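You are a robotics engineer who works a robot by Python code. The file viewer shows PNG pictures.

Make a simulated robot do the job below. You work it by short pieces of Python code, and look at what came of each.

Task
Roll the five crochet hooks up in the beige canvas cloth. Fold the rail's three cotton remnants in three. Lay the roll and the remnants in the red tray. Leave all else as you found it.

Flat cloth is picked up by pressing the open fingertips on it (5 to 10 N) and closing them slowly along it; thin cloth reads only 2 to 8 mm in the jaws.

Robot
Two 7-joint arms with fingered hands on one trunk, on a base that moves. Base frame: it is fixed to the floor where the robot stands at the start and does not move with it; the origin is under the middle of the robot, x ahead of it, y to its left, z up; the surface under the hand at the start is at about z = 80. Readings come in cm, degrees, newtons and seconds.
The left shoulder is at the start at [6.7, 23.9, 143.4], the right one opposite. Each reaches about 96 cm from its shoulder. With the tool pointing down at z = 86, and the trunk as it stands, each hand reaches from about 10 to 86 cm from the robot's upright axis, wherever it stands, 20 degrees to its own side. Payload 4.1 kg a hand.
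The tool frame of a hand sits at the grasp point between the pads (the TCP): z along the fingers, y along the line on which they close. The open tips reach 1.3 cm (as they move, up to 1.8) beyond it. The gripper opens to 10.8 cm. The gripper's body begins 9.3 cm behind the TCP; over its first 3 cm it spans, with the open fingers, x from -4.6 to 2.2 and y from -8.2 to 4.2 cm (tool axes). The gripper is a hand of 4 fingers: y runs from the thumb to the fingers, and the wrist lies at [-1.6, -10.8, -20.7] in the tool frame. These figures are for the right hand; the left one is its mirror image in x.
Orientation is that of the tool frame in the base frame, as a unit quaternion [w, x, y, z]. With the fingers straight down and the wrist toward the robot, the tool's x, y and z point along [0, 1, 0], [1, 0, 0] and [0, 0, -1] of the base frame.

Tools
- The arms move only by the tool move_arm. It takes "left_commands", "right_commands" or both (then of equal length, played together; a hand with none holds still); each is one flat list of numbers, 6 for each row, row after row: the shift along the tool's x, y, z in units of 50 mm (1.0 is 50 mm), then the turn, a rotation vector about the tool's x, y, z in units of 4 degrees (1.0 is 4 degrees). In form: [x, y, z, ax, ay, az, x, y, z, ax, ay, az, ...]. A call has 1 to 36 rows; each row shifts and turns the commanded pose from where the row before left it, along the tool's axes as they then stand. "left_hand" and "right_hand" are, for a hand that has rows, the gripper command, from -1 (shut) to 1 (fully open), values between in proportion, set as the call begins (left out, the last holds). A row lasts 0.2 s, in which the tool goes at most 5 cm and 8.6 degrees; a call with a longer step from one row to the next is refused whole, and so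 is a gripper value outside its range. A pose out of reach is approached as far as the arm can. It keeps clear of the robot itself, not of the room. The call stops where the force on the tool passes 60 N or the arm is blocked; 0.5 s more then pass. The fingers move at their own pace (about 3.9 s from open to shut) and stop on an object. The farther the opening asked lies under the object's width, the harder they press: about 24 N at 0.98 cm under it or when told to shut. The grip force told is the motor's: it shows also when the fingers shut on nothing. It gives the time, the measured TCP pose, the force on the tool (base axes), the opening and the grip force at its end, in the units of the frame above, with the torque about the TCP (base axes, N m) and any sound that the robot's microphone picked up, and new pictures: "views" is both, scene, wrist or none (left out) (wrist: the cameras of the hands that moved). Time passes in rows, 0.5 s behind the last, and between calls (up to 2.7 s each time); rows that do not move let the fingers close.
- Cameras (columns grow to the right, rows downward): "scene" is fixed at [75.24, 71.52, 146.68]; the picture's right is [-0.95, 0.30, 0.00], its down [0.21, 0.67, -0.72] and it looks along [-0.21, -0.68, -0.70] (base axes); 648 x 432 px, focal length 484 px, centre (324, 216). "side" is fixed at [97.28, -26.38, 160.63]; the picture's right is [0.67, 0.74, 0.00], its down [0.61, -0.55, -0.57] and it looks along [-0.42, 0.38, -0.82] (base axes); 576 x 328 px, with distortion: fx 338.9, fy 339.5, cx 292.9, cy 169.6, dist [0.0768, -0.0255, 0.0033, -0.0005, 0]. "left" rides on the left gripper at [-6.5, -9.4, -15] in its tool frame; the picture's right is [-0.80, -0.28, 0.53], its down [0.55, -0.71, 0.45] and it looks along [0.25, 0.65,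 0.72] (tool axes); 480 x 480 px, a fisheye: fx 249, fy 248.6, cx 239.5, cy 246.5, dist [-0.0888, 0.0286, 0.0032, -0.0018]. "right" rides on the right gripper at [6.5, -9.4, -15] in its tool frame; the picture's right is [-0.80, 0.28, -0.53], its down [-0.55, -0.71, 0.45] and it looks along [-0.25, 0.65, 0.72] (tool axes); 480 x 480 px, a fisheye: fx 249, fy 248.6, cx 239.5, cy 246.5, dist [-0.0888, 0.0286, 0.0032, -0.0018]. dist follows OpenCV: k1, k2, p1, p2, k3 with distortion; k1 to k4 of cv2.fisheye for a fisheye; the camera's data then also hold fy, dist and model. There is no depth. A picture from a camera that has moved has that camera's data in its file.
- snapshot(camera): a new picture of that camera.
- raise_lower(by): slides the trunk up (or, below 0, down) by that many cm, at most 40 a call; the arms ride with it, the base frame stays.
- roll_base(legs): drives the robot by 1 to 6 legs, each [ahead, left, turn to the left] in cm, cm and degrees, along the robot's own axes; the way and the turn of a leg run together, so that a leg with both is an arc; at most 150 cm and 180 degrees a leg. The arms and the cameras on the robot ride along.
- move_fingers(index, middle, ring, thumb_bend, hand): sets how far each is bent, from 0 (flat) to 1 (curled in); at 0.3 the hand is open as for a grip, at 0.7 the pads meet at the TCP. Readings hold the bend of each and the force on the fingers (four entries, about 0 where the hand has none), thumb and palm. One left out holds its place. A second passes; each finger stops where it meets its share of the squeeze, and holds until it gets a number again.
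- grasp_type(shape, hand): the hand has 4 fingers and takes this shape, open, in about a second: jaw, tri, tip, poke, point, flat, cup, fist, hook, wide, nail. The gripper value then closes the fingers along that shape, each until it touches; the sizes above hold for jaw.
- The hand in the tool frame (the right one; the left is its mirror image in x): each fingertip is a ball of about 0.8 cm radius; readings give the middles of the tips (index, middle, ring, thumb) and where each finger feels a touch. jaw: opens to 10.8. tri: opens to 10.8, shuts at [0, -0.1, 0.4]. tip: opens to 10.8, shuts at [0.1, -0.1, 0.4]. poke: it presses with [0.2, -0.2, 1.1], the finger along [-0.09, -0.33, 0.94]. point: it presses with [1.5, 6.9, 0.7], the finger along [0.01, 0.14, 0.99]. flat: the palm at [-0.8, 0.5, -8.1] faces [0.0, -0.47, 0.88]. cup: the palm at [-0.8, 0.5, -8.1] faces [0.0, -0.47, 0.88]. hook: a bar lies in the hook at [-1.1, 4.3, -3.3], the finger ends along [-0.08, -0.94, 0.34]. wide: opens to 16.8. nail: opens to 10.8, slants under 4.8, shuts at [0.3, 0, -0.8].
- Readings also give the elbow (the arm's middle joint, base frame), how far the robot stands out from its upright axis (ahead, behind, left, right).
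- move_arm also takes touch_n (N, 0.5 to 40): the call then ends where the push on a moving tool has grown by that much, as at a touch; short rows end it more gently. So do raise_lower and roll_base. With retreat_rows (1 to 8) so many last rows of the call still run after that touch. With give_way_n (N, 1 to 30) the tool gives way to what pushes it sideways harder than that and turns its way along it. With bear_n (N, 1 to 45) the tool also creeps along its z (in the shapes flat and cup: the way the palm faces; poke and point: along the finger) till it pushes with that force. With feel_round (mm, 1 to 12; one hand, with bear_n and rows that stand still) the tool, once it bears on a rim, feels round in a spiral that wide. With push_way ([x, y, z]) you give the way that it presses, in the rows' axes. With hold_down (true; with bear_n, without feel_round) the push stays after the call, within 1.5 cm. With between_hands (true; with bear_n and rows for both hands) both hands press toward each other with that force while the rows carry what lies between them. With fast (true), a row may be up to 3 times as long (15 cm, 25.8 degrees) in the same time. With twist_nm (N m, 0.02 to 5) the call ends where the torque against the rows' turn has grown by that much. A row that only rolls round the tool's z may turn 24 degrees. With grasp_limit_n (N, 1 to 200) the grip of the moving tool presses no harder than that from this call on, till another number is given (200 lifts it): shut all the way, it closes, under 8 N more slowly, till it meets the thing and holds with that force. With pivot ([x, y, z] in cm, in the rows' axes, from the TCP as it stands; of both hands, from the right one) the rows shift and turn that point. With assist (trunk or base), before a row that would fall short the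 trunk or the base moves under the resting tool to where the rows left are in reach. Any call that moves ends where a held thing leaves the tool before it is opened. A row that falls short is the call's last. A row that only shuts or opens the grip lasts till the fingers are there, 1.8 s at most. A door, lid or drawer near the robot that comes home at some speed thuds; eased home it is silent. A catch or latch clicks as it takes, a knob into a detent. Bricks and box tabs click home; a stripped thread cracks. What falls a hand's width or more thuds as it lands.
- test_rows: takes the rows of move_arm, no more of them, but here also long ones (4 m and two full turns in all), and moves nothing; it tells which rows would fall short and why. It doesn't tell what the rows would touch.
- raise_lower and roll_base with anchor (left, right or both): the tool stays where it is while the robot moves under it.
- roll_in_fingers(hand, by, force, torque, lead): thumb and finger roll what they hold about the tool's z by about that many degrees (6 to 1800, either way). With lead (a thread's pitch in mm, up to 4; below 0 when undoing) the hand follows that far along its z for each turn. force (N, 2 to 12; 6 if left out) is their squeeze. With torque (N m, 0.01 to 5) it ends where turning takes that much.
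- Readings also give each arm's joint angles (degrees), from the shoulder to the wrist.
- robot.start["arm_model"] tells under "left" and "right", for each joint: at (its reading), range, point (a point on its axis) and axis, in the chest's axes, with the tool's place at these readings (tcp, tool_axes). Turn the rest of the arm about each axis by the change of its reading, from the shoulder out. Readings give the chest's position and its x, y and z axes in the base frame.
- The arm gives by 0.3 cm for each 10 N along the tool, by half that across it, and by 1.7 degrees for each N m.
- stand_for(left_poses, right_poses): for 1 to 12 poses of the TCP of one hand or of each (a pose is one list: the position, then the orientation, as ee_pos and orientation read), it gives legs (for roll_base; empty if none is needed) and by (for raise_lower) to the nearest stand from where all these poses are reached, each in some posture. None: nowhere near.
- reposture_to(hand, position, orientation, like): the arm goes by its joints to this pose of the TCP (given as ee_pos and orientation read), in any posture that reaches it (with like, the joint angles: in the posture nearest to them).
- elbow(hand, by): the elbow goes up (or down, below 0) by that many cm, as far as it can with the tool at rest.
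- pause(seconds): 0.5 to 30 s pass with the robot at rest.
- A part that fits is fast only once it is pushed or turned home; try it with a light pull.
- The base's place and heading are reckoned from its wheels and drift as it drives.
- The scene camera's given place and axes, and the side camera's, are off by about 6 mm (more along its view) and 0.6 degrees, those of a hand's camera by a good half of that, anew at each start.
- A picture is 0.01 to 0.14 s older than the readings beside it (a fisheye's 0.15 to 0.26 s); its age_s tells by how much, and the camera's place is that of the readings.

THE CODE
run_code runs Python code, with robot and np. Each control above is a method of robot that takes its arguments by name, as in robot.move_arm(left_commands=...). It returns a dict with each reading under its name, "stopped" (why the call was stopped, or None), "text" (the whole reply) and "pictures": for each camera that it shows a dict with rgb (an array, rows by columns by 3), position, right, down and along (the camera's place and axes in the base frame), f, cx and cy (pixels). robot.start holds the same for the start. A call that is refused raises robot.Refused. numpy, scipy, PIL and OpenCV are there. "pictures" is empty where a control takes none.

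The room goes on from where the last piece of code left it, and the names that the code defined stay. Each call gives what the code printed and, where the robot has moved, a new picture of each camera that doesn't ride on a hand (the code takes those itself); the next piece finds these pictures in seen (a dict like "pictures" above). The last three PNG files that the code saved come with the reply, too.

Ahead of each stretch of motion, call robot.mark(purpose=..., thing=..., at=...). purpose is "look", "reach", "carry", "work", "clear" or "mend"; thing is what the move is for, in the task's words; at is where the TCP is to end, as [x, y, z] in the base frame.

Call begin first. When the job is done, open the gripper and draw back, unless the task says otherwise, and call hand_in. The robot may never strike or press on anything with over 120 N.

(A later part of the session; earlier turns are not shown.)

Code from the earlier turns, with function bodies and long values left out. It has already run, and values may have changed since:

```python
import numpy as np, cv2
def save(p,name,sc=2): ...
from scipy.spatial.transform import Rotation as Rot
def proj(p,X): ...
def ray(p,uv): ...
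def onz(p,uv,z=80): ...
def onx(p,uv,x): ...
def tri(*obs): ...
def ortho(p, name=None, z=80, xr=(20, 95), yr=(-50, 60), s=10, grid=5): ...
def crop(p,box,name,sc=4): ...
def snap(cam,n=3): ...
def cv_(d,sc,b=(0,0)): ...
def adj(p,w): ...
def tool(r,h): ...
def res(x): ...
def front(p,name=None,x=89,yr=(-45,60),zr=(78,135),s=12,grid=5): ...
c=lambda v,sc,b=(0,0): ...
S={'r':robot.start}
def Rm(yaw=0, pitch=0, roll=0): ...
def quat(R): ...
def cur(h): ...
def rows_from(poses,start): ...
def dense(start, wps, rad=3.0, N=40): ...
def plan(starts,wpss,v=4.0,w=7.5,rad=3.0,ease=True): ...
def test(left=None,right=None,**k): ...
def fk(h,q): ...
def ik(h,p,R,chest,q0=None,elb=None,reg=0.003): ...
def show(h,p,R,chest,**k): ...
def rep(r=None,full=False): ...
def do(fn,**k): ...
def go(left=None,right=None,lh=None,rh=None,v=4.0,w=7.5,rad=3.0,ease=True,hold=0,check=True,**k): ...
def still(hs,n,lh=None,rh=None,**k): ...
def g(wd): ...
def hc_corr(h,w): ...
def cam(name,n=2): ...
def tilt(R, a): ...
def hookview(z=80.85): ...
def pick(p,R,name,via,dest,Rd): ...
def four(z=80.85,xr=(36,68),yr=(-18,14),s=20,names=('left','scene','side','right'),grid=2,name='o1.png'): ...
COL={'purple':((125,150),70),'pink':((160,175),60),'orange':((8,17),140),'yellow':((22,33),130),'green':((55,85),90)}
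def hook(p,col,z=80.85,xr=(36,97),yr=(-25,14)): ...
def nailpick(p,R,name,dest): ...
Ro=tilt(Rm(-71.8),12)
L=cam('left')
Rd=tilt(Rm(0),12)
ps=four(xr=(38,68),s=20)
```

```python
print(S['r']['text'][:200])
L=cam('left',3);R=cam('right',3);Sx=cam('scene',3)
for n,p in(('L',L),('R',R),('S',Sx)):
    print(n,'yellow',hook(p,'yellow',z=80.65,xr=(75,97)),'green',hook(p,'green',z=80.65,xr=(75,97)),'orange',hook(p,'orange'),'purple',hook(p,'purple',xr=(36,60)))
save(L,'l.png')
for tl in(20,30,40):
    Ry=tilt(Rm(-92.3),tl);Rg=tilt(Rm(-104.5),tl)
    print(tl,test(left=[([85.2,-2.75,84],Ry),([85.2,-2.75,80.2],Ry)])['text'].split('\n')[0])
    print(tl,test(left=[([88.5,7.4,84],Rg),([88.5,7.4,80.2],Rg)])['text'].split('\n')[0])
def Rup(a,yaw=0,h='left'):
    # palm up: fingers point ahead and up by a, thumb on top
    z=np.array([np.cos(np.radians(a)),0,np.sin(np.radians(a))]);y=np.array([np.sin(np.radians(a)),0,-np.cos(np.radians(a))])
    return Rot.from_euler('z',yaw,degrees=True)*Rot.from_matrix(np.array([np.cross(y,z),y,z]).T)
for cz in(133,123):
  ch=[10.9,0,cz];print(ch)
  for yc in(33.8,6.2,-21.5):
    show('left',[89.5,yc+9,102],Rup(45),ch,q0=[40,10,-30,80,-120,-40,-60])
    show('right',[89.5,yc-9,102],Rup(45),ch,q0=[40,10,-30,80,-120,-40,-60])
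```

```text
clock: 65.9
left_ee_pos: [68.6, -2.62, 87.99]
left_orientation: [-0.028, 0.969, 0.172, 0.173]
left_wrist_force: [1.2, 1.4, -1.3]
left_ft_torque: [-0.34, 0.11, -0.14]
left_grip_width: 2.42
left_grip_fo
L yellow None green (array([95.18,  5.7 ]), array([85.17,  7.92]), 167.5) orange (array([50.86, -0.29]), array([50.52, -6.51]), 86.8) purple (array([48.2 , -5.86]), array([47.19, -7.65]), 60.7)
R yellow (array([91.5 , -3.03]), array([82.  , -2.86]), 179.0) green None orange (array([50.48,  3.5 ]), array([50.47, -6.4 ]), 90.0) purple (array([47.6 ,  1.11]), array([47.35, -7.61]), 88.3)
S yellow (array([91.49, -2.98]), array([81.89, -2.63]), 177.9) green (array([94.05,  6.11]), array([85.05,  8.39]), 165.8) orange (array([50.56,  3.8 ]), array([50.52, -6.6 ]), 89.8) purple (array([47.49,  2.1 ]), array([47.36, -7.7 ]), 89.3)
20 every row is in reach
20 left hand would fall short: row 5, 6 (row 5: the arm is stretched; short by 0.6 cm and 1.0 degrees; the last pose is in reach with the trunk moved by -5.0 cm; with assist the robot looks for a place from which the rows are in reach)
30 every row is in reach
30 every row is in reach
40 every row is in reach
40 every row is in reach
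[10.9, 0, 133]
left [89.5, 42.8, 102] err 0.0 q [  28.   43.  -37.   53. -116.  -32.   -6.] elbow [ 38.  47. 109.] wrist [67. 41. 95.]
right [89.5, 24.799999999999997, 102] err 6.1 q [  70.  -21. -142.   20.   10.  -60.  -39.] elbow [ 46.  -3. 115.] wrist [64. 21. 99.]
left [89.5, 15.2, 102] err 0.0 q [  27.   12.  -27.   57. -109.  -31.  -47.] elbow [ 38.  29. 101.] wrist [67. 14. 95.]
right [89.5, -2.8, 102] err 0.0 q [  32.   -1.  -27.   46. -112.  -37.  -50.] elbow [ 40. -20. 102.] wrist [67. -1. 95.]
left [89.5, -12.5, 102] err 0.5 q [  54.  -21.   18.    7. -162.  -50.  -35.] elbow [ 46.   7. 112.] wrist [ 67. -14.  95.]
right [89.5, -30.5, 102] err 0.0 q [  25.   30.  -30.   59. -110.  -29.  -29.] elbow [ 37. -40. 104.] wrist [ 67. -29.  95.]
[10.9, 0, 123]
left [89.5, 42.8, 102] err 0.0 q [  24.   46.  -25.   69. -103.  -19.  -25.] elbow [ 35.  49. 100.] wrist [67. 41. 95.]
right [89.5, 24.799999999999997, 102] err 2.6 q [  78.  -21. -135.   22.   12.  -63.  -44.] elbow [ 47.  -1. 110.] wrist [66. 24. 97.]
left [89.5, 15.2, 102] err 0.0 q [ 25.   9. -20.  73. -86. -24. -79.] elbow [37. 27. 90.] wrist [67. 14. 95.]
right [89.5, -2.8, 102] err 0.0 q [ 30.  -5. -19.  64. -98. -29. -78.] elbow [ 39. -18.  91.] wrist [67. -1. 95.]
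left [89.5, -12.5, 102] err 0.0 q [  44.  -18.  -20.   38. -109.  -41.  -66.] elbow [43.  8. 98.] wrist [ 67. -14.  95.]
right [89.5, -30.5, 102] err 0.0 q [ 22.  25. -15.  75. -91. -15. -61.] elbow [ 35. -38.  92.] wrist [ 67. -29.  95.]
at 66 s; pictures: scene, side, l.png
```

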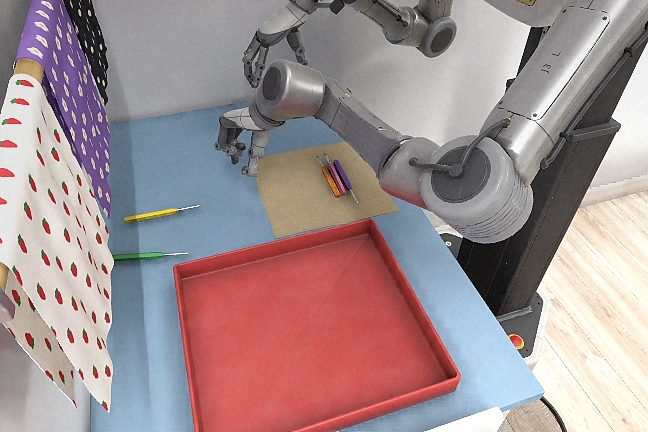

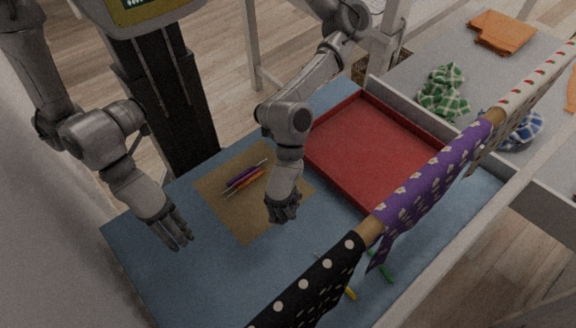

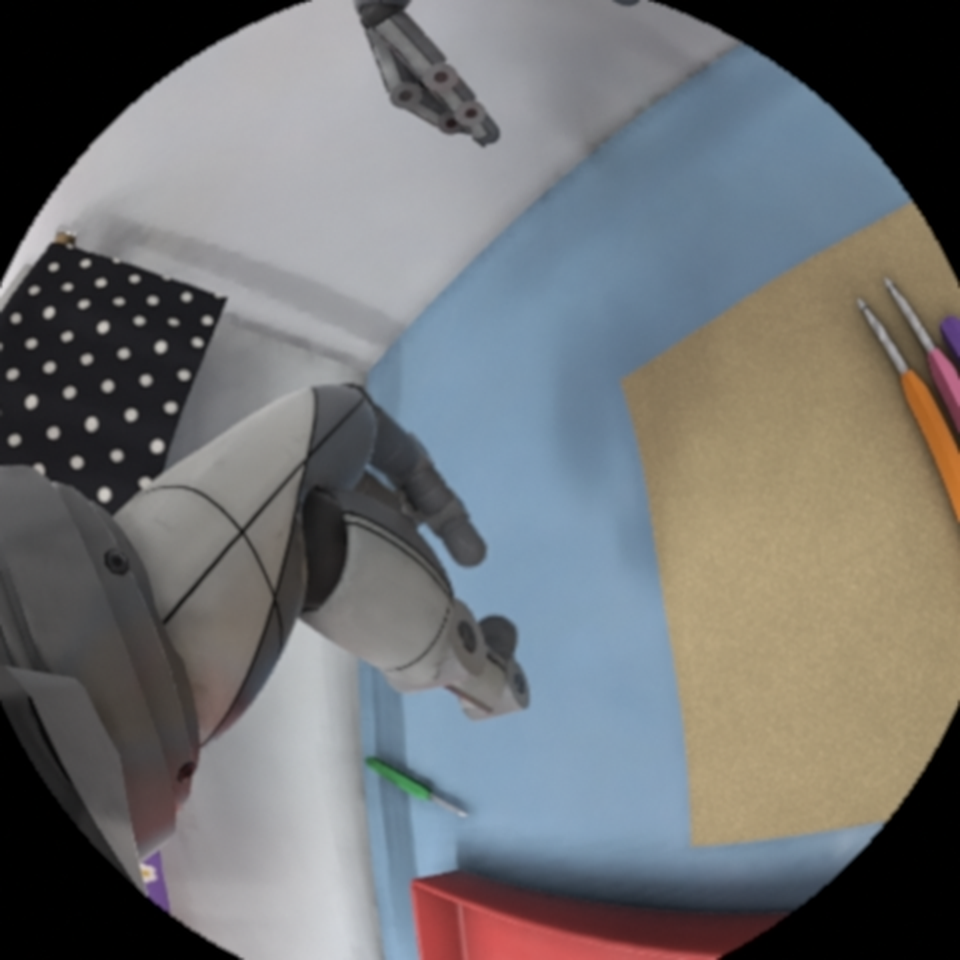

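```python
do('grasp_type',shape='tip',hand='left')
def pit(R,a): return R*Rot.from_euler('x',a,degrees=True)
Ry=pit(tilt(Rm(-92),22),-3); print(Ry.apply([0,1,0]))
r=go(left=[([82,-2.8,86],Ry),([85.3,-2.8,83.5],Ry)],lh=g(2.6),v=1.6,hold=2);rep(full=True)
L=cam('left');print(hook(L,'yellow',z=80.62,xr=(75,97)));save(L,'l.png')
```

```text
[-0.05444512 -0.99733698  0.04852505]
t 69.9 stopped: None | base [10.72, 0.05, -0.1] chest [11.0, -0.13, 133.29] out [78.0, 29.0, 35.0, 38.0]
  left [85.39 -2.84 83.42] F [1.3, -0.8, 0.1] w 2.46 gf 0.1 ff [0.0, 0.0, 0.0, 0.0, 0.0, 0.1] elb [54.2, 26.9, 118.4] q [63.9, 19.7, -80.9, 57.3, 99.5, -27.1, -66.1]
     tips [[85.45, -4.82, 83.15], [84.45, -2.18, 88.45], [85.8, -1.74, 89.9], [85.77, -0.82, 83.17]] tool [[0.01, 1.96, 0.4], [0.98, -0.37, -5.05], [2.76, -0.81, -5.92], [0.2, -2.05, 0.25]] [0.6, 0.93, 0.95, 0.61]
  right [ 54.34 -25.2   93.1 ] F [0.9, -0.4, -1.2] w 10.78 gf 0.0 ff [0.0, 0.0, 0.0, 0.0, 0.0, 0.1] elb [15.0, -31.11, 95.7] q [-7.9, 12.0, -15.1, 138.0, 1.6, -90.6, 13.3]
     tips [[60.4, -23.85, 92.73], [60.62, -25.7, 92.7], [60.74, -27.51, 93.2], [48.3, -26.44, 92.87]] tool [[0.86, 6.15, 0.4], [-1.0, 6.22, 0.44], [-2.82, 6.19, -0.05], [-0.75, -6.12, 0.2]] [0.3, 0.3, 0.3, 0.3]
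(array([87.93, -3.26]), array([81.88, -2.79]), 175.5)
at 70 s; pictures: scene, side, l.png
```

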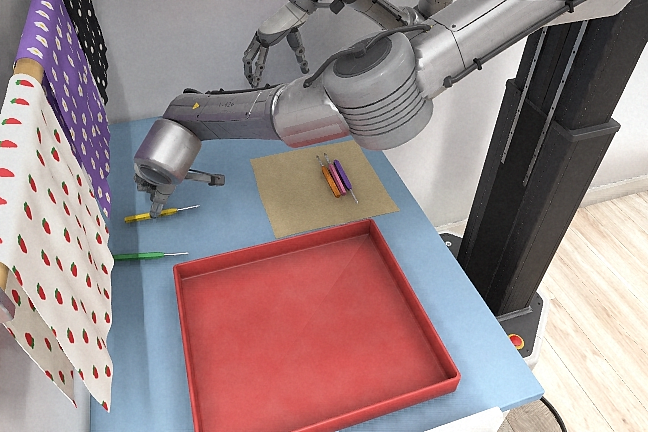

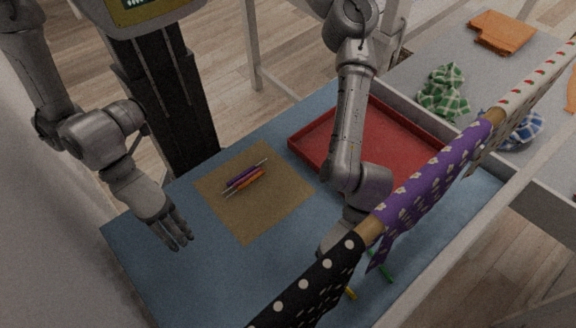

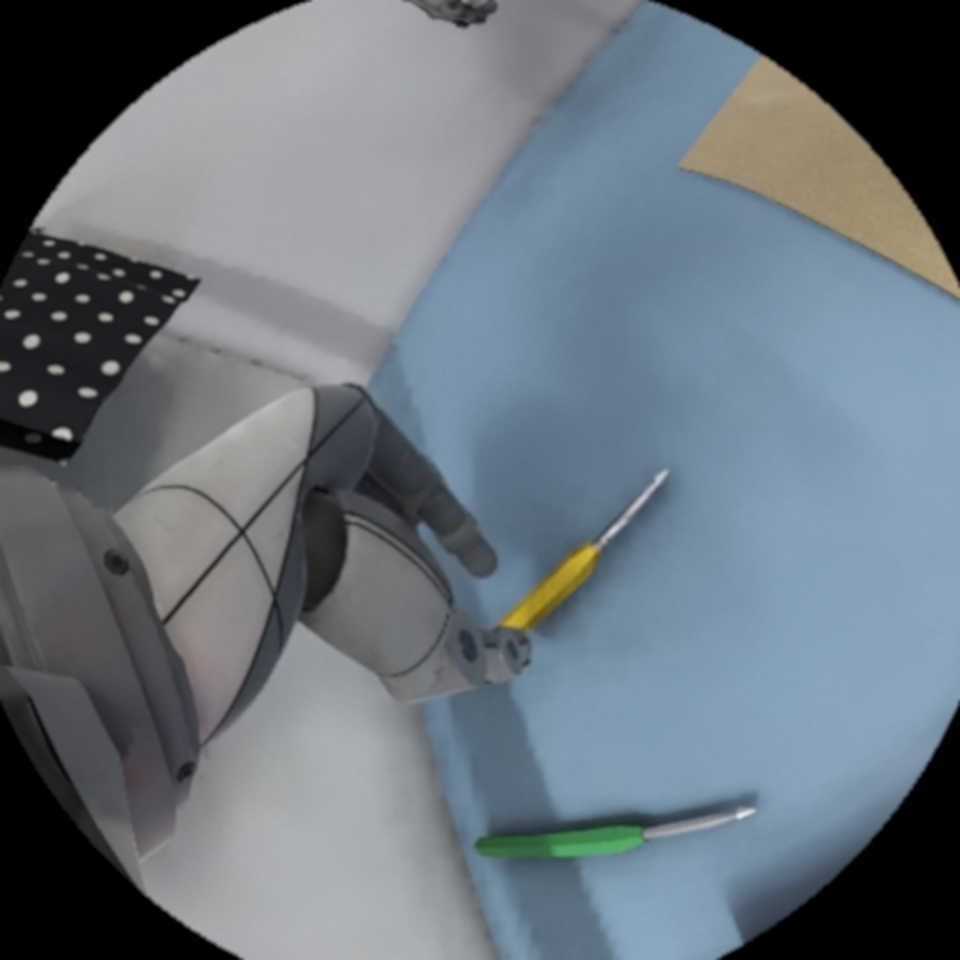

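```python
print(hook(L,'green',z=80.62,xr=(75,97)))
def tippick(p,R,name,dest):
    r=go(left=[([p[0],p[1],81.2],R)],v=1.3)
    r=still(['left'],2,bear_n=2)
    r=still(['left'],1,lh=-1,grasp_limit_n=5,bear_n=2);rep(full=True)
    robot.mark(purpose='carry',thing=name,at=dest)
    q=cur('left')[0]
    r=go(left=[([q[0]-0.3,q[1],83.0],R)],v=0.9,ease=False);rep()
    return r
r=tippick([85.4,-2.9],Ry,'yellow crochet hook',[48.15,-2.3,82.6])
if 0.7<r['left_grip_width']<1.5:
    Rd=pit(tilt(Rm(-1),22),-3)
    r=go(left=[([70,-2.5,83.3],pit(tilt(Rm(-65),22),-3)),([54,-2.3,84.3],pit(tilt(Rm(-8),22),-3)),([48.15,-2.3,83.8],Rd)],v=3.2,w=7);rep()
ps=four(z=83.2,xr=(42,60),s=25,names=('left','scene'))
for p in ps: print(hook(p,'yellow',z=83.2))
```

```text
(array([95.21,  5.73]), array([85.18,  8.04]), 167.0)
   > left_touch: [-, -, -, [-0.35, -2.5, 1.35]]
   > left_touch: [-, -, -, [-0.29, -2.47, 1.35]]
   > left_touch: [[-0.17, 0.52, 0.56], -, -, [-0.17, -0.92, 0.73]]
t 73.3 stopped: None | base [10.72, 0.05, -0.1] chest [10.98, -0.15, 133.29] out [78.0, 29.0, 33.0, 38.0]
  left [85.33 -2.89 81.45] F [1.2, -0.1, 1.8] w 0.75 gf 5.0 ff [5.0, 0.1, 0.1, 0.0, 5.8, 0.0] elb [53.5, 25.6, 116.7] q [61.7, 17.1, -77.7, 52.5, 100.8, -28.5, -72.7]
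     tips [[85.28, -3.86, 81.1], [84.04, -2.22, 86.96], [85.43, -1.78, 88.43], [85.57, -1.6, 81.16]] tool [[-0.14, 0.95, 0.37], [0.88, -0.31, -5.62], [2.71, -0.76, -6.49], [0.06, -1.32, 0.27]] [0.68, 0.96, 0.98, 0.66]
  right [ 54.34 -25.21  93.11] F [0.5, 0.5, -1.3] w 10.78 gf 0.2 ff [0.0, 0.0, 0.0, 0.1, 0.0, 0.0] elb [15.0, -31.2, 95.7] q [-7.9, 12.0, -15.1, 138.0, 1.6, -90.6, 13.3]
     tips [[60.4, -23.86, 92.74], [60.62, -25.71, 92.71], [60.74, -27.52, 93.21], [48.3, -26.45, 92.88]] tool [[0.86, 6.15, 0.4], [-1.0, 6.22, 0.44], [-2.82, 6.19, -0.05], [-0.75, -6.12, 0.2]] [0.3, 0.3, 0.3, 0.3]
   > left_touch: [[-0.17, 0.49, 0.57], -, -, [-0.22, -0.71, 0.54]]
t 74.7 stopped: None | base [10.72, 0.05, -0.1] chest [11.0, -0.14, 133.29] out [77.0, 29.0, 35.0, 38.0]
  left [84.96 -2.86 83.  ] F [0.5, 0.8, 0.0] w 0.55 gf 3.2 ff [2.7, 0.0, 0.0, 0.1, 2.6, 0.0] elb [54.1, 27.0, 118.0] q [63.3, 19.7, -80.6, 57.9, 98.1, -27.2, -65.2]
  right [ 54.35 -25.2   93.11] F [0.7, 0.0, -2.1] w 10.78 gf 0.1 ff [0.0, 0.0, 0.1, 0.0, 0.1, 0.1] elb [15.0, -31.1, 95.7] q [-7.9, 12.0, -15.1, 138.0, 1.6, -90.6, 13.3]
(array([84.55, -2.05]), array([80.68, -1.53]), 172.4)
(array([90.61, -1.49]), array([85.6, -1.3]), 177.8)
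at 75 s; pictures: scene, side, o1.png
```

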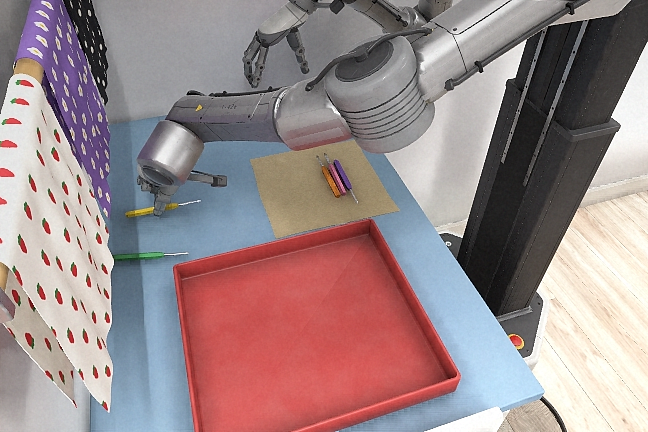

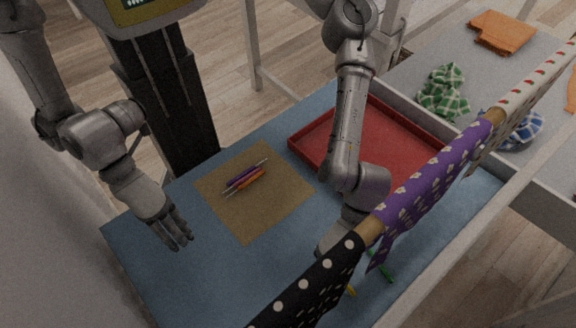

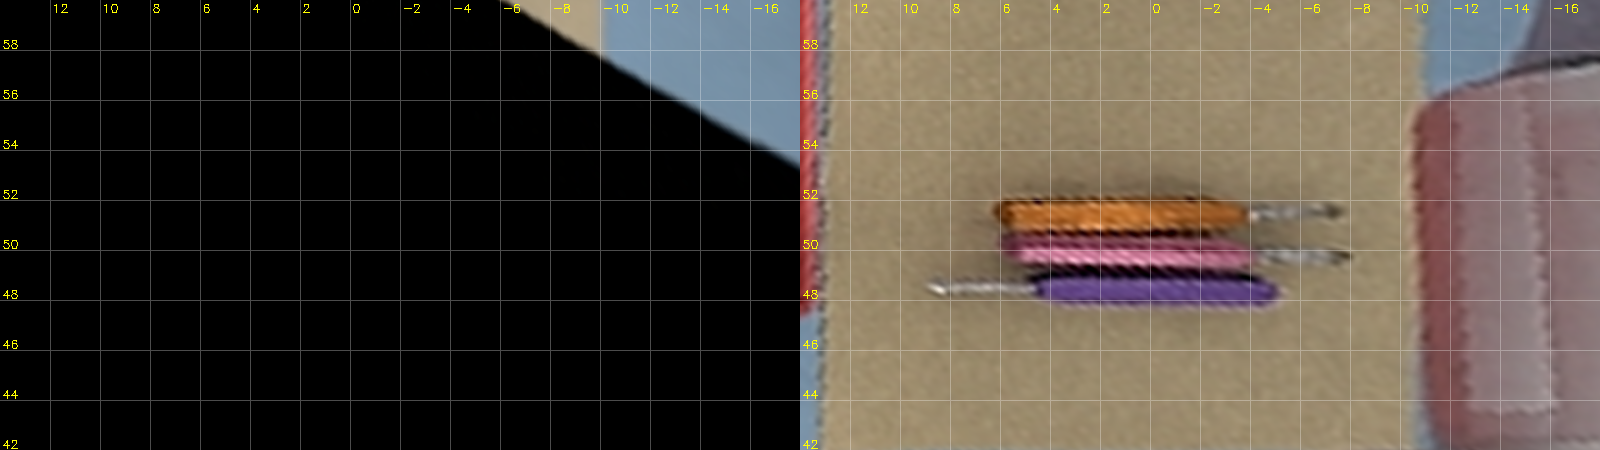

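```python
Rd=pit(tilt(Rm(-1),22),-3)
r=go(left=[([70,-2.5,82.6],pit(tilt(Rm(-58),22),-3)),([55,-2.3,83.3],pit(tilt(Rm(-4),22),-3)),([48.15,-2.3,83.4],Rd)],v=3.6,w=8);rep()
ps=four(z=82.7,xr=(42,60),s=25,names=('left','scene'))
for p in ps: print(hook(p,'yellow',z=82.7))
save(ps[0],'l.png')
```

```text
> left_touch: [[-0.26, 0.4, 0.67], -, -, [-0.16, -0.71, 0.75]]
t 78.9 stopped: None | base [10.72, 0.05, -0.1] chest [10.77, -0.19, 133.33] out [52.0, 29.0, 30.0, 38.0]
  left [48.05 -2.4  83.27] F [2.2, 1.7, -1.3] w 0.31 gf 2.8 ff [2.6, 0.0, 0.0, 0.0, 2.7, 0.0] elb [22.6, 21.7, 95.3] q [6.0, 1.4, -71.7, 99.7, -39.8, -102.3, 56.3]
  right [ 54.35 -25.24  93.09] F [1.9, -1.2, -1.6] w 10.78 gf 0.1 ff [0.1, 0.0, 0.0, 0.0, 0.1, 0.0] elb [15.1, -31.1, 95.7] q [-7.7, 12.0, -15.1, 137.6, 1.7, -90.5, 13.3]
(array([47.85, -2.34]), array([47.35, -6.22]), 82.7)
(array([48.71,  5.07]), array([47.58, -5.61]), 83.9)
at 79 s; pictures: scene, side, o1.png, l.png
```

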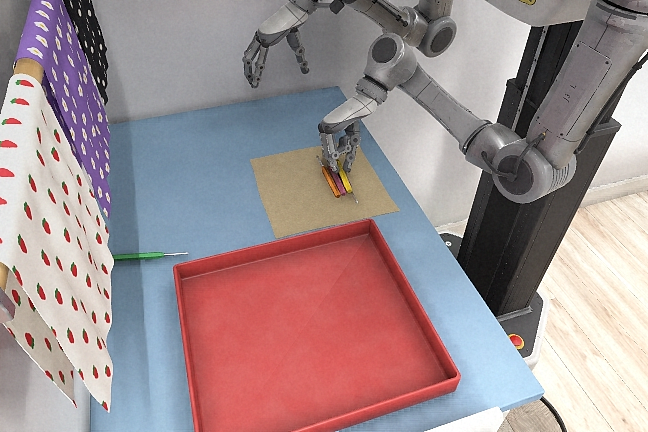

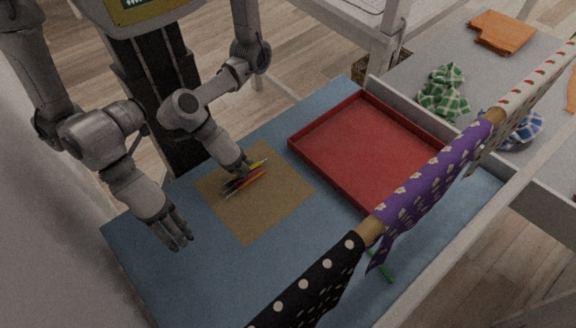

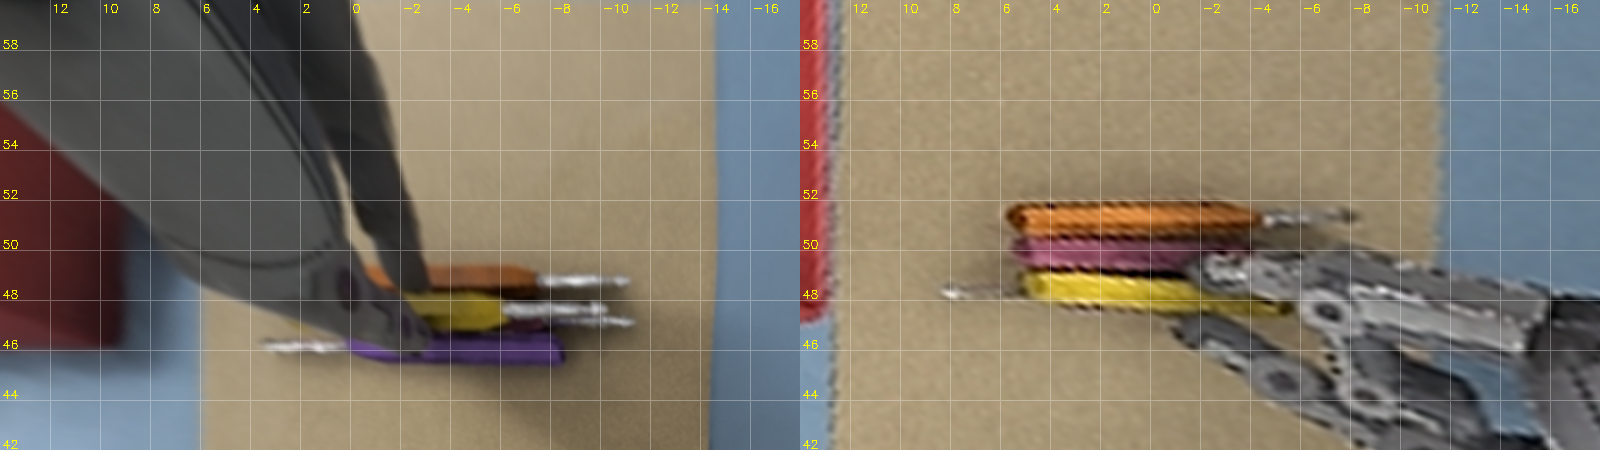

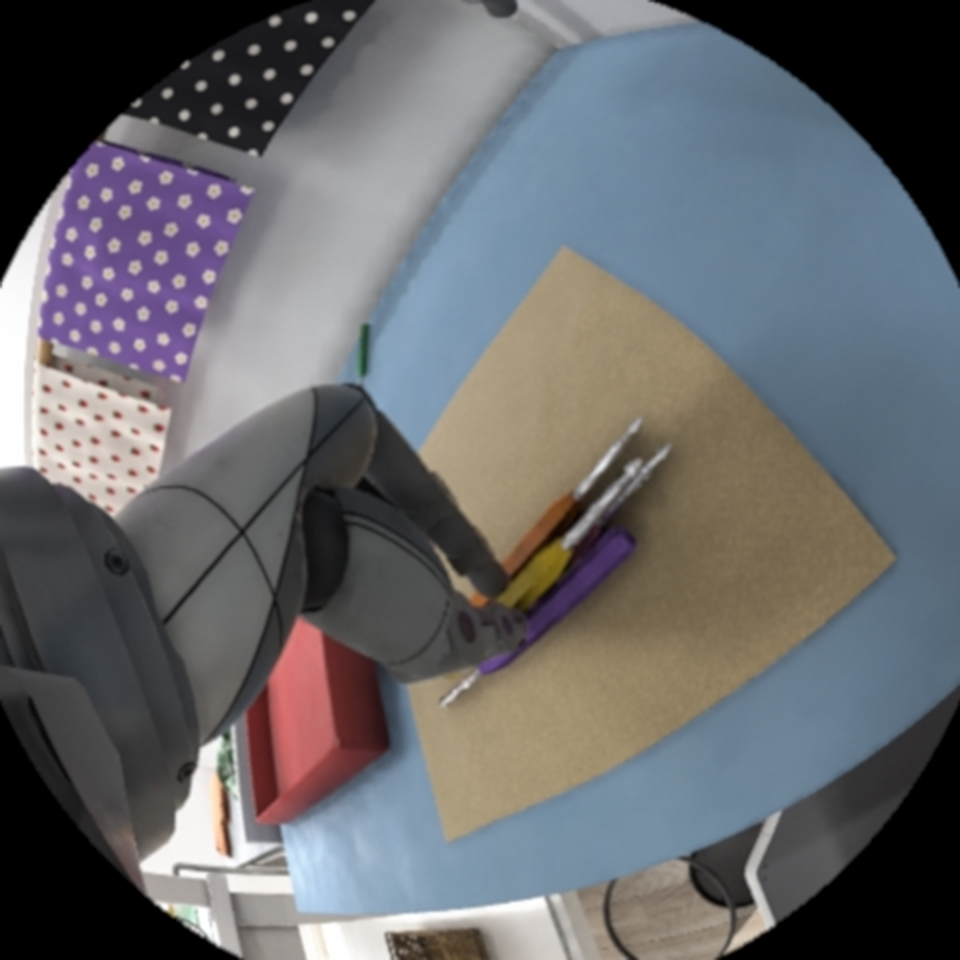

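```python
Rd=pit(tilt(Rm(2),22),-3)
r=go(left=[([48.3,-2.4,82.9],Rd)],v=0.8,ease=False)
r=still(['left'],1,lh=g(2.4))
Rg=tilt(Rm(-103.5),30)
pg=np.array([85.15,8.1])+3.2*np.array([0.973,-0.23]);print(pg)
robot.mark(purpose='reach',thing='green crochet hook',at=[pg[0],pg[1],81.2])
r=go(left=[([48.8,-2.4,87],Rd),([72,3,88],tilt(Rm(-80),28)),([84,7.5,85.5],Rg),([pg[0],pg[1],83.3],Rg)],v=4.5,w=8);rep(full=True)
ps=four(xr=(38,68),s=20,names=('right','scene'))
L=cam('left');print(hook(L,'green',z=80.62,xr=(75,97)));save(L,'l.png')
```

```text
> left_touch: [[-0.13, 0.41, 0.78], -, -, [-0.22, -0.66, 0.64]]
[88.2636  7.364 ]
t 85.9 stopped: None | base [10.72, 0.05, -0.1] chest [10.99, -0.09, 133.3] out [80.0, 29.0, 39.0, 38.0]
  left [88.27  7.53 83.47] F [0.5, 3.1, 0.8] w 2.35 gf 0.1 ff [0.0, 0.1, 0.0, 0.0, 0.0, 0.0] elb [53.1, 31.7, 117.7] q [59.9, 26.0, -70.3, 52.2, 111.3, -37.0, -101.1]
     tips [[87.98, 5.58, 83.1], [86.63, 8.33, 88.28], [87.74, 8.38, 90.03], [88.92, 9.53, 83.27]] tool [[-0.04, 1.96, 0.4], [0.87, -0.41, -5.05], [2.68, -0.72, -6.03], [0.05, -2.09, 0.26]] [0.6, 0.93, 0.95, 0.61]
  right [ 54.34 -25.17  93.12] F [2.6, -1.1, -1.2] w 10.78 gf 0.1 ff [0.0, 0.0, 0.0, 0.0, 0.0, 0.0] elb [15.0, -31.1, 95.7] q [-7.9, 12.0, -15.1, 138.0, 1.6, -90.6, 13.3]
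     tips [[60.4, -23.82, 92.75], [60.62, -25.67, 92.72], [60.74, -27.48, 93.22], [48.3, -26.41, 92.89]] tool [[0.86, 6.15, 0.4], [-1.0, 6.22, 0.44], [-2.82, 6.19, -0.05], [-0.75, -6.12, 0.2]] [0.3, 0.3, 0.3, 0.3]
(array([91.45,  6.31]), array([85.22,  8.14]), 163.6)
at 86 s; pictures: scene, side, o1.png, l.png
```

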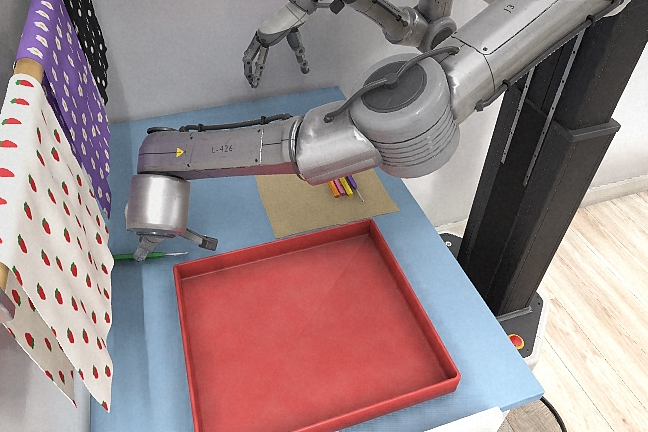

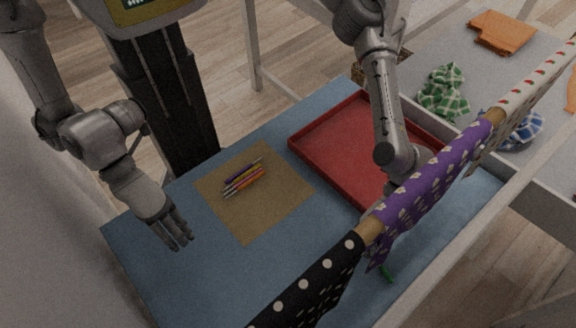

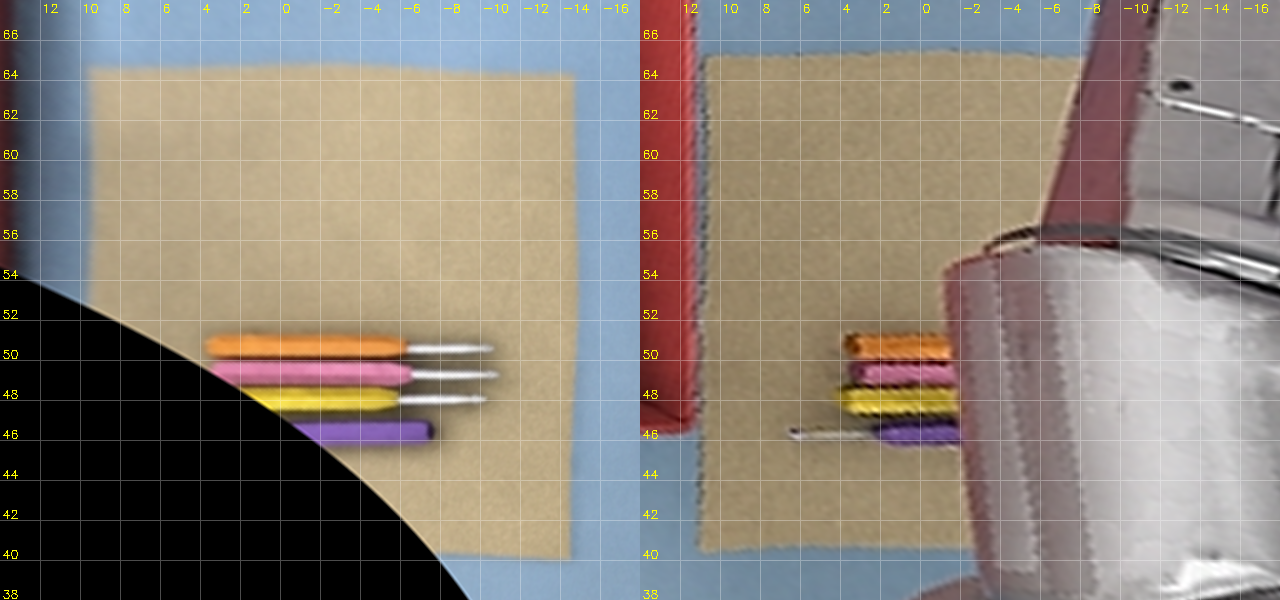

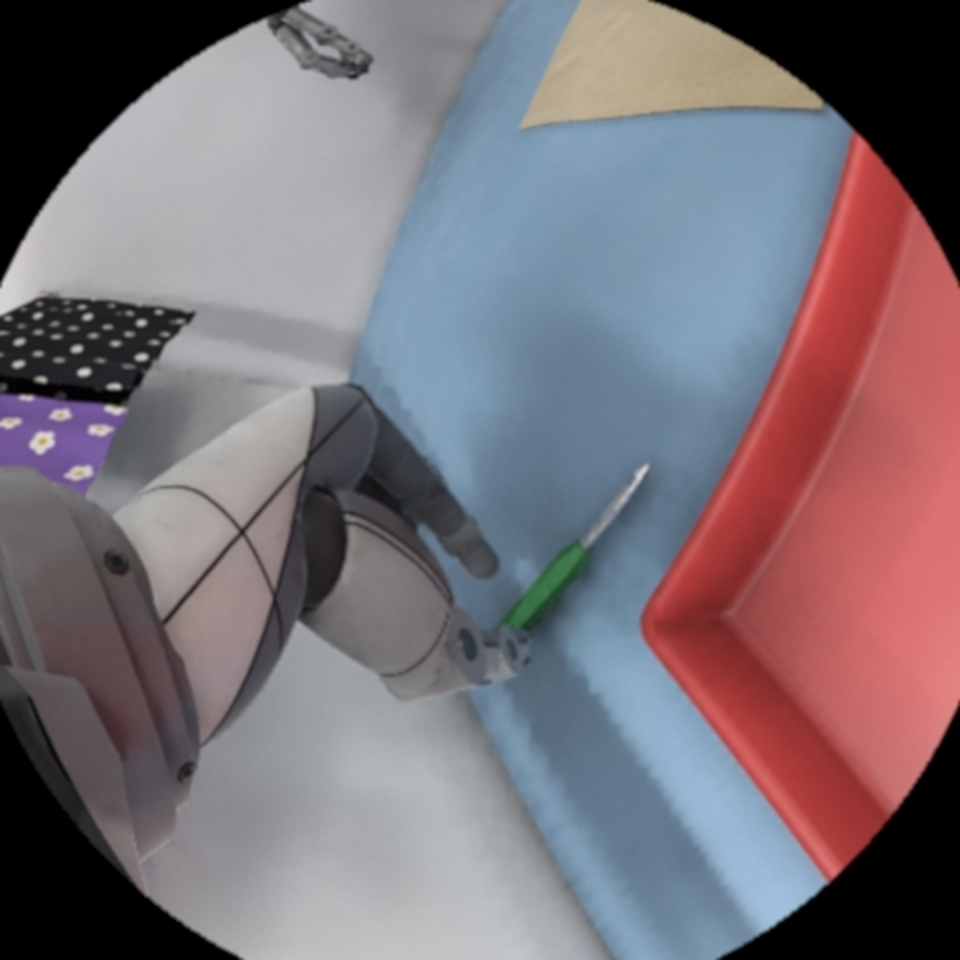

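```python
r=go(left=[([88.3,7.3,81.15],Rg)],v=1.3)
r=still(['left'],2,bear_n=3)
r=still(['left'],1,lh=-1,grasp_limit_n=5,bear_n=3);rep(full=True)
robot.mark(purpose='carry',thing='green crochet hook',at=[52.1,-2.6,82.5])
Rd=tilt(Rm(1),28)
r=go(left=[([87,7,82.7],Rg),([72,0,82.8],tilt(Rm(-62),30)),([57,-2.6,83.2],tilt(Rm(-3),29)),([52.1,-2.6,83.1],Rd)],v=3.6,w=8,rad=1.5);rep()
ps=four(z=82.5,xr=(42,60),s=25,names=('left','scene'))
for p in ps: print(hook(p,'green',z=82.5))
save(ps[0],'l.png')
```

```text
> left_touch: [[-0.32, 2.09, 1.33], -, -, [-0.29, -2.49, 1.29]]
   > left_touch: [[-0.31, 2.1, 1.23], -, -, [-0.28, -2.48, 1.36]]
   > left_touch: [[-0.24, 1.03, 1.0], -, -, [-0.21, -0.57, 0.56]]
t 88.8 stopped: None | base [10.72, 0.05, -0.1] chest [10.93, -0.14, 133.3] out [80.0, 29.0, 37.0, 38.0]
  left [88.25  7.22 81.4 ] F [1.9, -0.3, 5.2] w 0.44 gf 5.4 ff [9.4, 0.1, 0.1, 0.0, 5.2, 0.0] elb [52.9, 29.3, 116.3] q [58.5, 21.9, -66.0, 44.3, 112.0, -40.0, -107.8]
     tips [[88.07, 6.06, 80.9], [86.47, 8.12, 86.64], [87.55, 8.11, 88.18], [88.52, 8.32, 81.05]] tool [[-0.17, 1.17, 0.49], [0.94, -0.43, -5.51], [2.63, -0.67, -6.32], [-0.17, -1.13, 0.3]] [0.65, 0.95, 0.97, 0.68]
  right [ 54.34 -25.21  93.11] F [2.2, -1.7, -1.5] w 10.78 gf 0.1 ff [0.0, 0.0, 0.0, 0.0, 0.1, 0.0] elb [15.0, -31.1, 95.7] q [-7.9, 12.0, -15.1, 137.9, 1.6, -90.6, 13.3]
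     tips [[60.4, -23.86, 92.74], [60.62, -25.71, 92.71], [60.74, -27.52, 93.21], [48.3, -26.45, 92.88]] tool [[0.86, 6.15, 0.4], [-1.0, 6.22, 0.44], [-2.82, 6.19, -0.05], [-0.75, -6.12, 0.2]] [0.3, 0.3, 0.3, 0.3]
   > left_touch: [[-0.16, 0.65, 0.71], -, -, [-0.22, -0.48, 0.57]]
t 93.6 stopped: None | base [10.72, 0.05, -0.1] chest [10.8, -0.21, 133.27] out [52.0, 29.0, 30.0, 38.0]
  left [52.04 -2.52 82.92] F [0.9, 2.7, -1.7] w 0.22 gf 3.2 ff [3.6, 0.0, 0.0, 0.0, 3.4, 0.1] elb [28.4, 19.5, 96.6] q [15.2, -1.3, -70.7, 91.6, -31.2, -108.7, 57.6]
  right [ 54.35 -25.25  93.09] F [1.3, 0.4, -1.6] w 10.78 gf 0.1 ff [0.1, 0.0, 0.0, 0.0, 0.1, 0.0] elb [15.1, -31.2, 95.6] q [-7.7, 12.0, -15.1, 137.8, 1.7, -90.7, 13.3]
(array([52.22, -2.67]), array([51.7 , -5.82]), 80.6)
(array([52.29,  5.  ]), array([52.13, -5.7 ]), 89.1)
at 94 s; pictures: scene, side, o1.png, l.png
```

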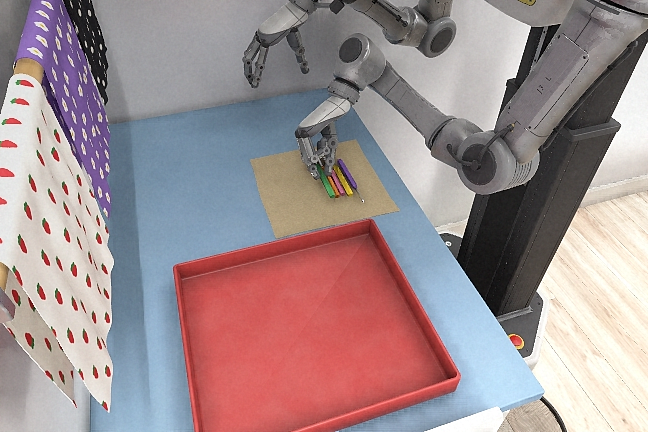

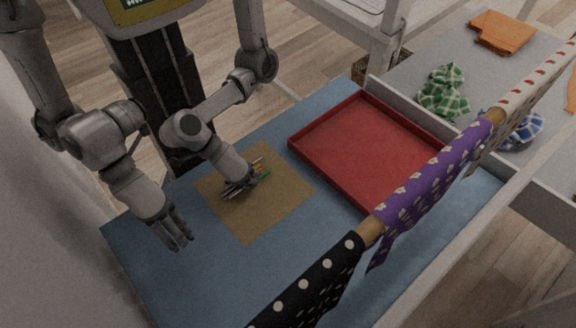

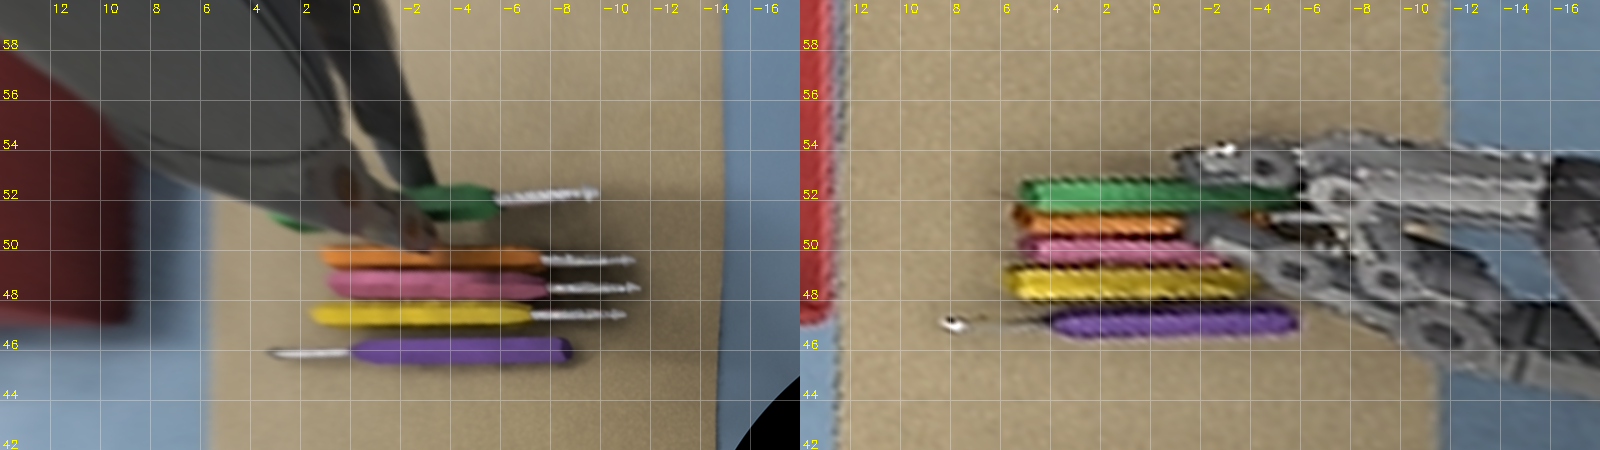

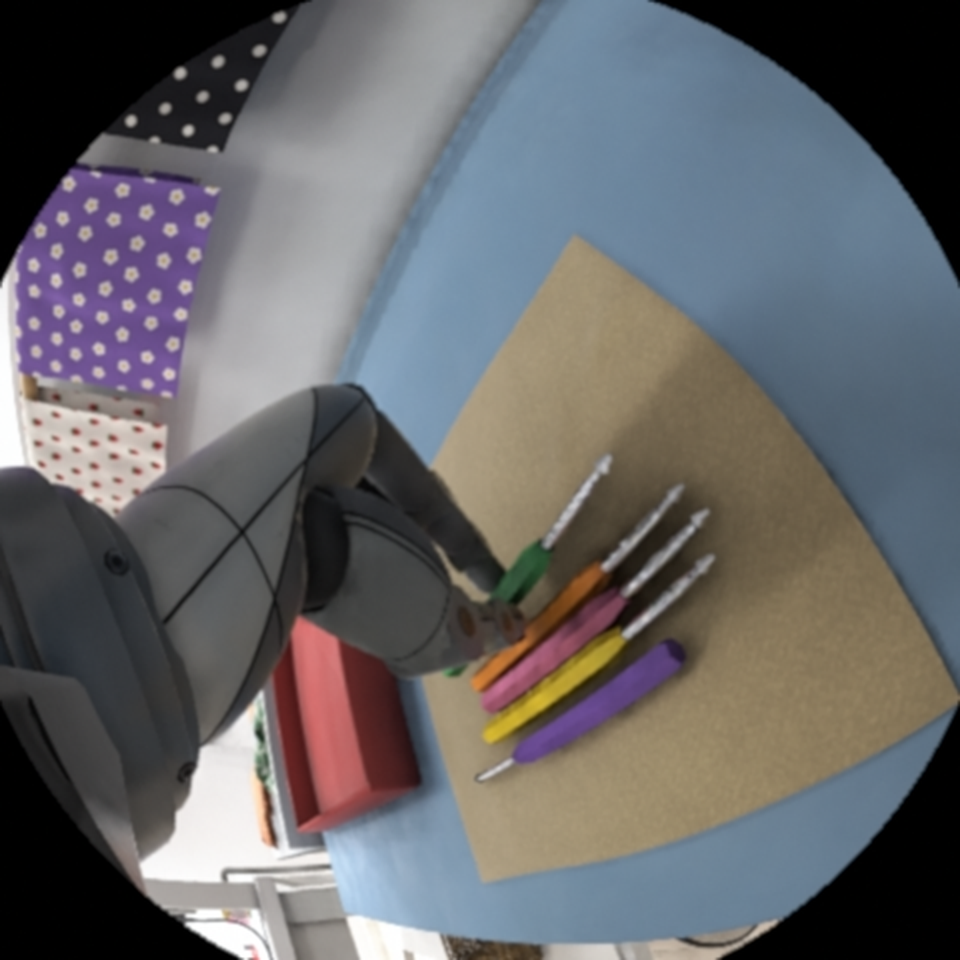

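```python
r=go(left=[([52.3,-2.7,82.8],tilt(Rm(-1),28))],v=0.8,ease=False)
r=still(['left'],1,lh=g(2.2))
robot.mark(purpose='reach',thing='near edge of the beige canvas cloth',at=[42.9,-2,81.2])
r=do('raise_lower',by=10)
do('grasp_type',shape='jaw',hand='left')
r=go(left=[([44,-2,88],Rm(0)),([42.9,-2,84.5],Rm(0))],lh=g(2.3),v=1.2,w=3,hold=2);rep(full=True)
ps=four(z=80.2,xr=(36,68),s=20)
for k in COL: print(k,hook(ps[3],k,xr=(40,60),yr=(-15,10)),hook(ps[1],k,xr=(40,60),yr=(-15,10)))
```

```text
   > left_touch: [[-0.28, 0.68, 0.73], -, -, [-0.21, -0.51, 0.65]]
t 101.6 stopped: None | base [10.72, 0.05, -0.1] chest [10.76, -0.16, 143.33] out [52.0, 29.0, 36.0, 38.0]
  left [42.98 -1.92 84.52] F [1.5, 1.4, -0.1] w 2.4 gf 0.1 ff [0.0, 0.0, 0.0, 0.1, 0.0, 0.0] elb [17.4, 29.9, 105.4] q [-1.5, 13.5, -73.5, 101.9, -33.8, -79.0, 77.5]
     tips [[44.92, -2.82, 84.03], [44.9, -0.9, 84.14], [45.01, 0.84, 84.49], [40.89, -1.84, 84.26]] tool [[-0.9, 1.94, 0.49], [1.02, 1.92, 0.38], [2.76, 2.03, 0.04], [0.08, -2.09, 0.26]] [0.61, 0.61, 0.61, 0.6]
  right [ 54.35 -25.2  103.06] F [1.8, -0.8, -0.9] w 10.78 gf 0.0 ff [0.1, 0.0, 0.1, 0.0, 0.0, 0.1] elb [15.1, -31.2, 105.7] q [-7.7, 12.0, -15.1, 137.6, 1.7, -90.5, 13.3]
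     tips [[60.41, -23.85, 102.67], [60.63, -25.7, 102.64], [60.75, -27.51, 103.14], [48.31, -26.44, 102.85]] tool [[0.86, 6.15, 0.4], [-1.0, 6.22, 0.44], [-2.82, 6.19, -0.05], [-0.75, -6.12, 0.2]] [0.3, 0.3, 0.3, 0.3]
purple (array([46.4 , -1.41]), array([46.51, -7.5 ]), 91.0) (array([46.52, -7.8 ]), array([46.38,  2.2 ]), 90.8)
pink (array([49.49,  2.9 ]), array([49.42, -6.6 ]), 89.6) (array([49.42,  3.4 ]), array([49.37, -7.  ]), 89.8)
orange (array([50.77,  3.4 ]), array([50.75, -6.2 ]), 89.9) (array([50.75,  3.8 ]), array([50.69, -6.6 ]), 89.6)
yellow (array([48.15,  1.51]), array([47.88, -5.81]), 87.8) (array([47.92,  4.3 ]), array([47.96, -6.3 ]), 90.2)
green (array([52.37,  3.81]), array([52.2 , -5.61]), 89.0) (array([52.41,  4.  ]), array([52.26, -6.  ]), 89.1)
at 102 s; pictures: scene, side, o1.png
```

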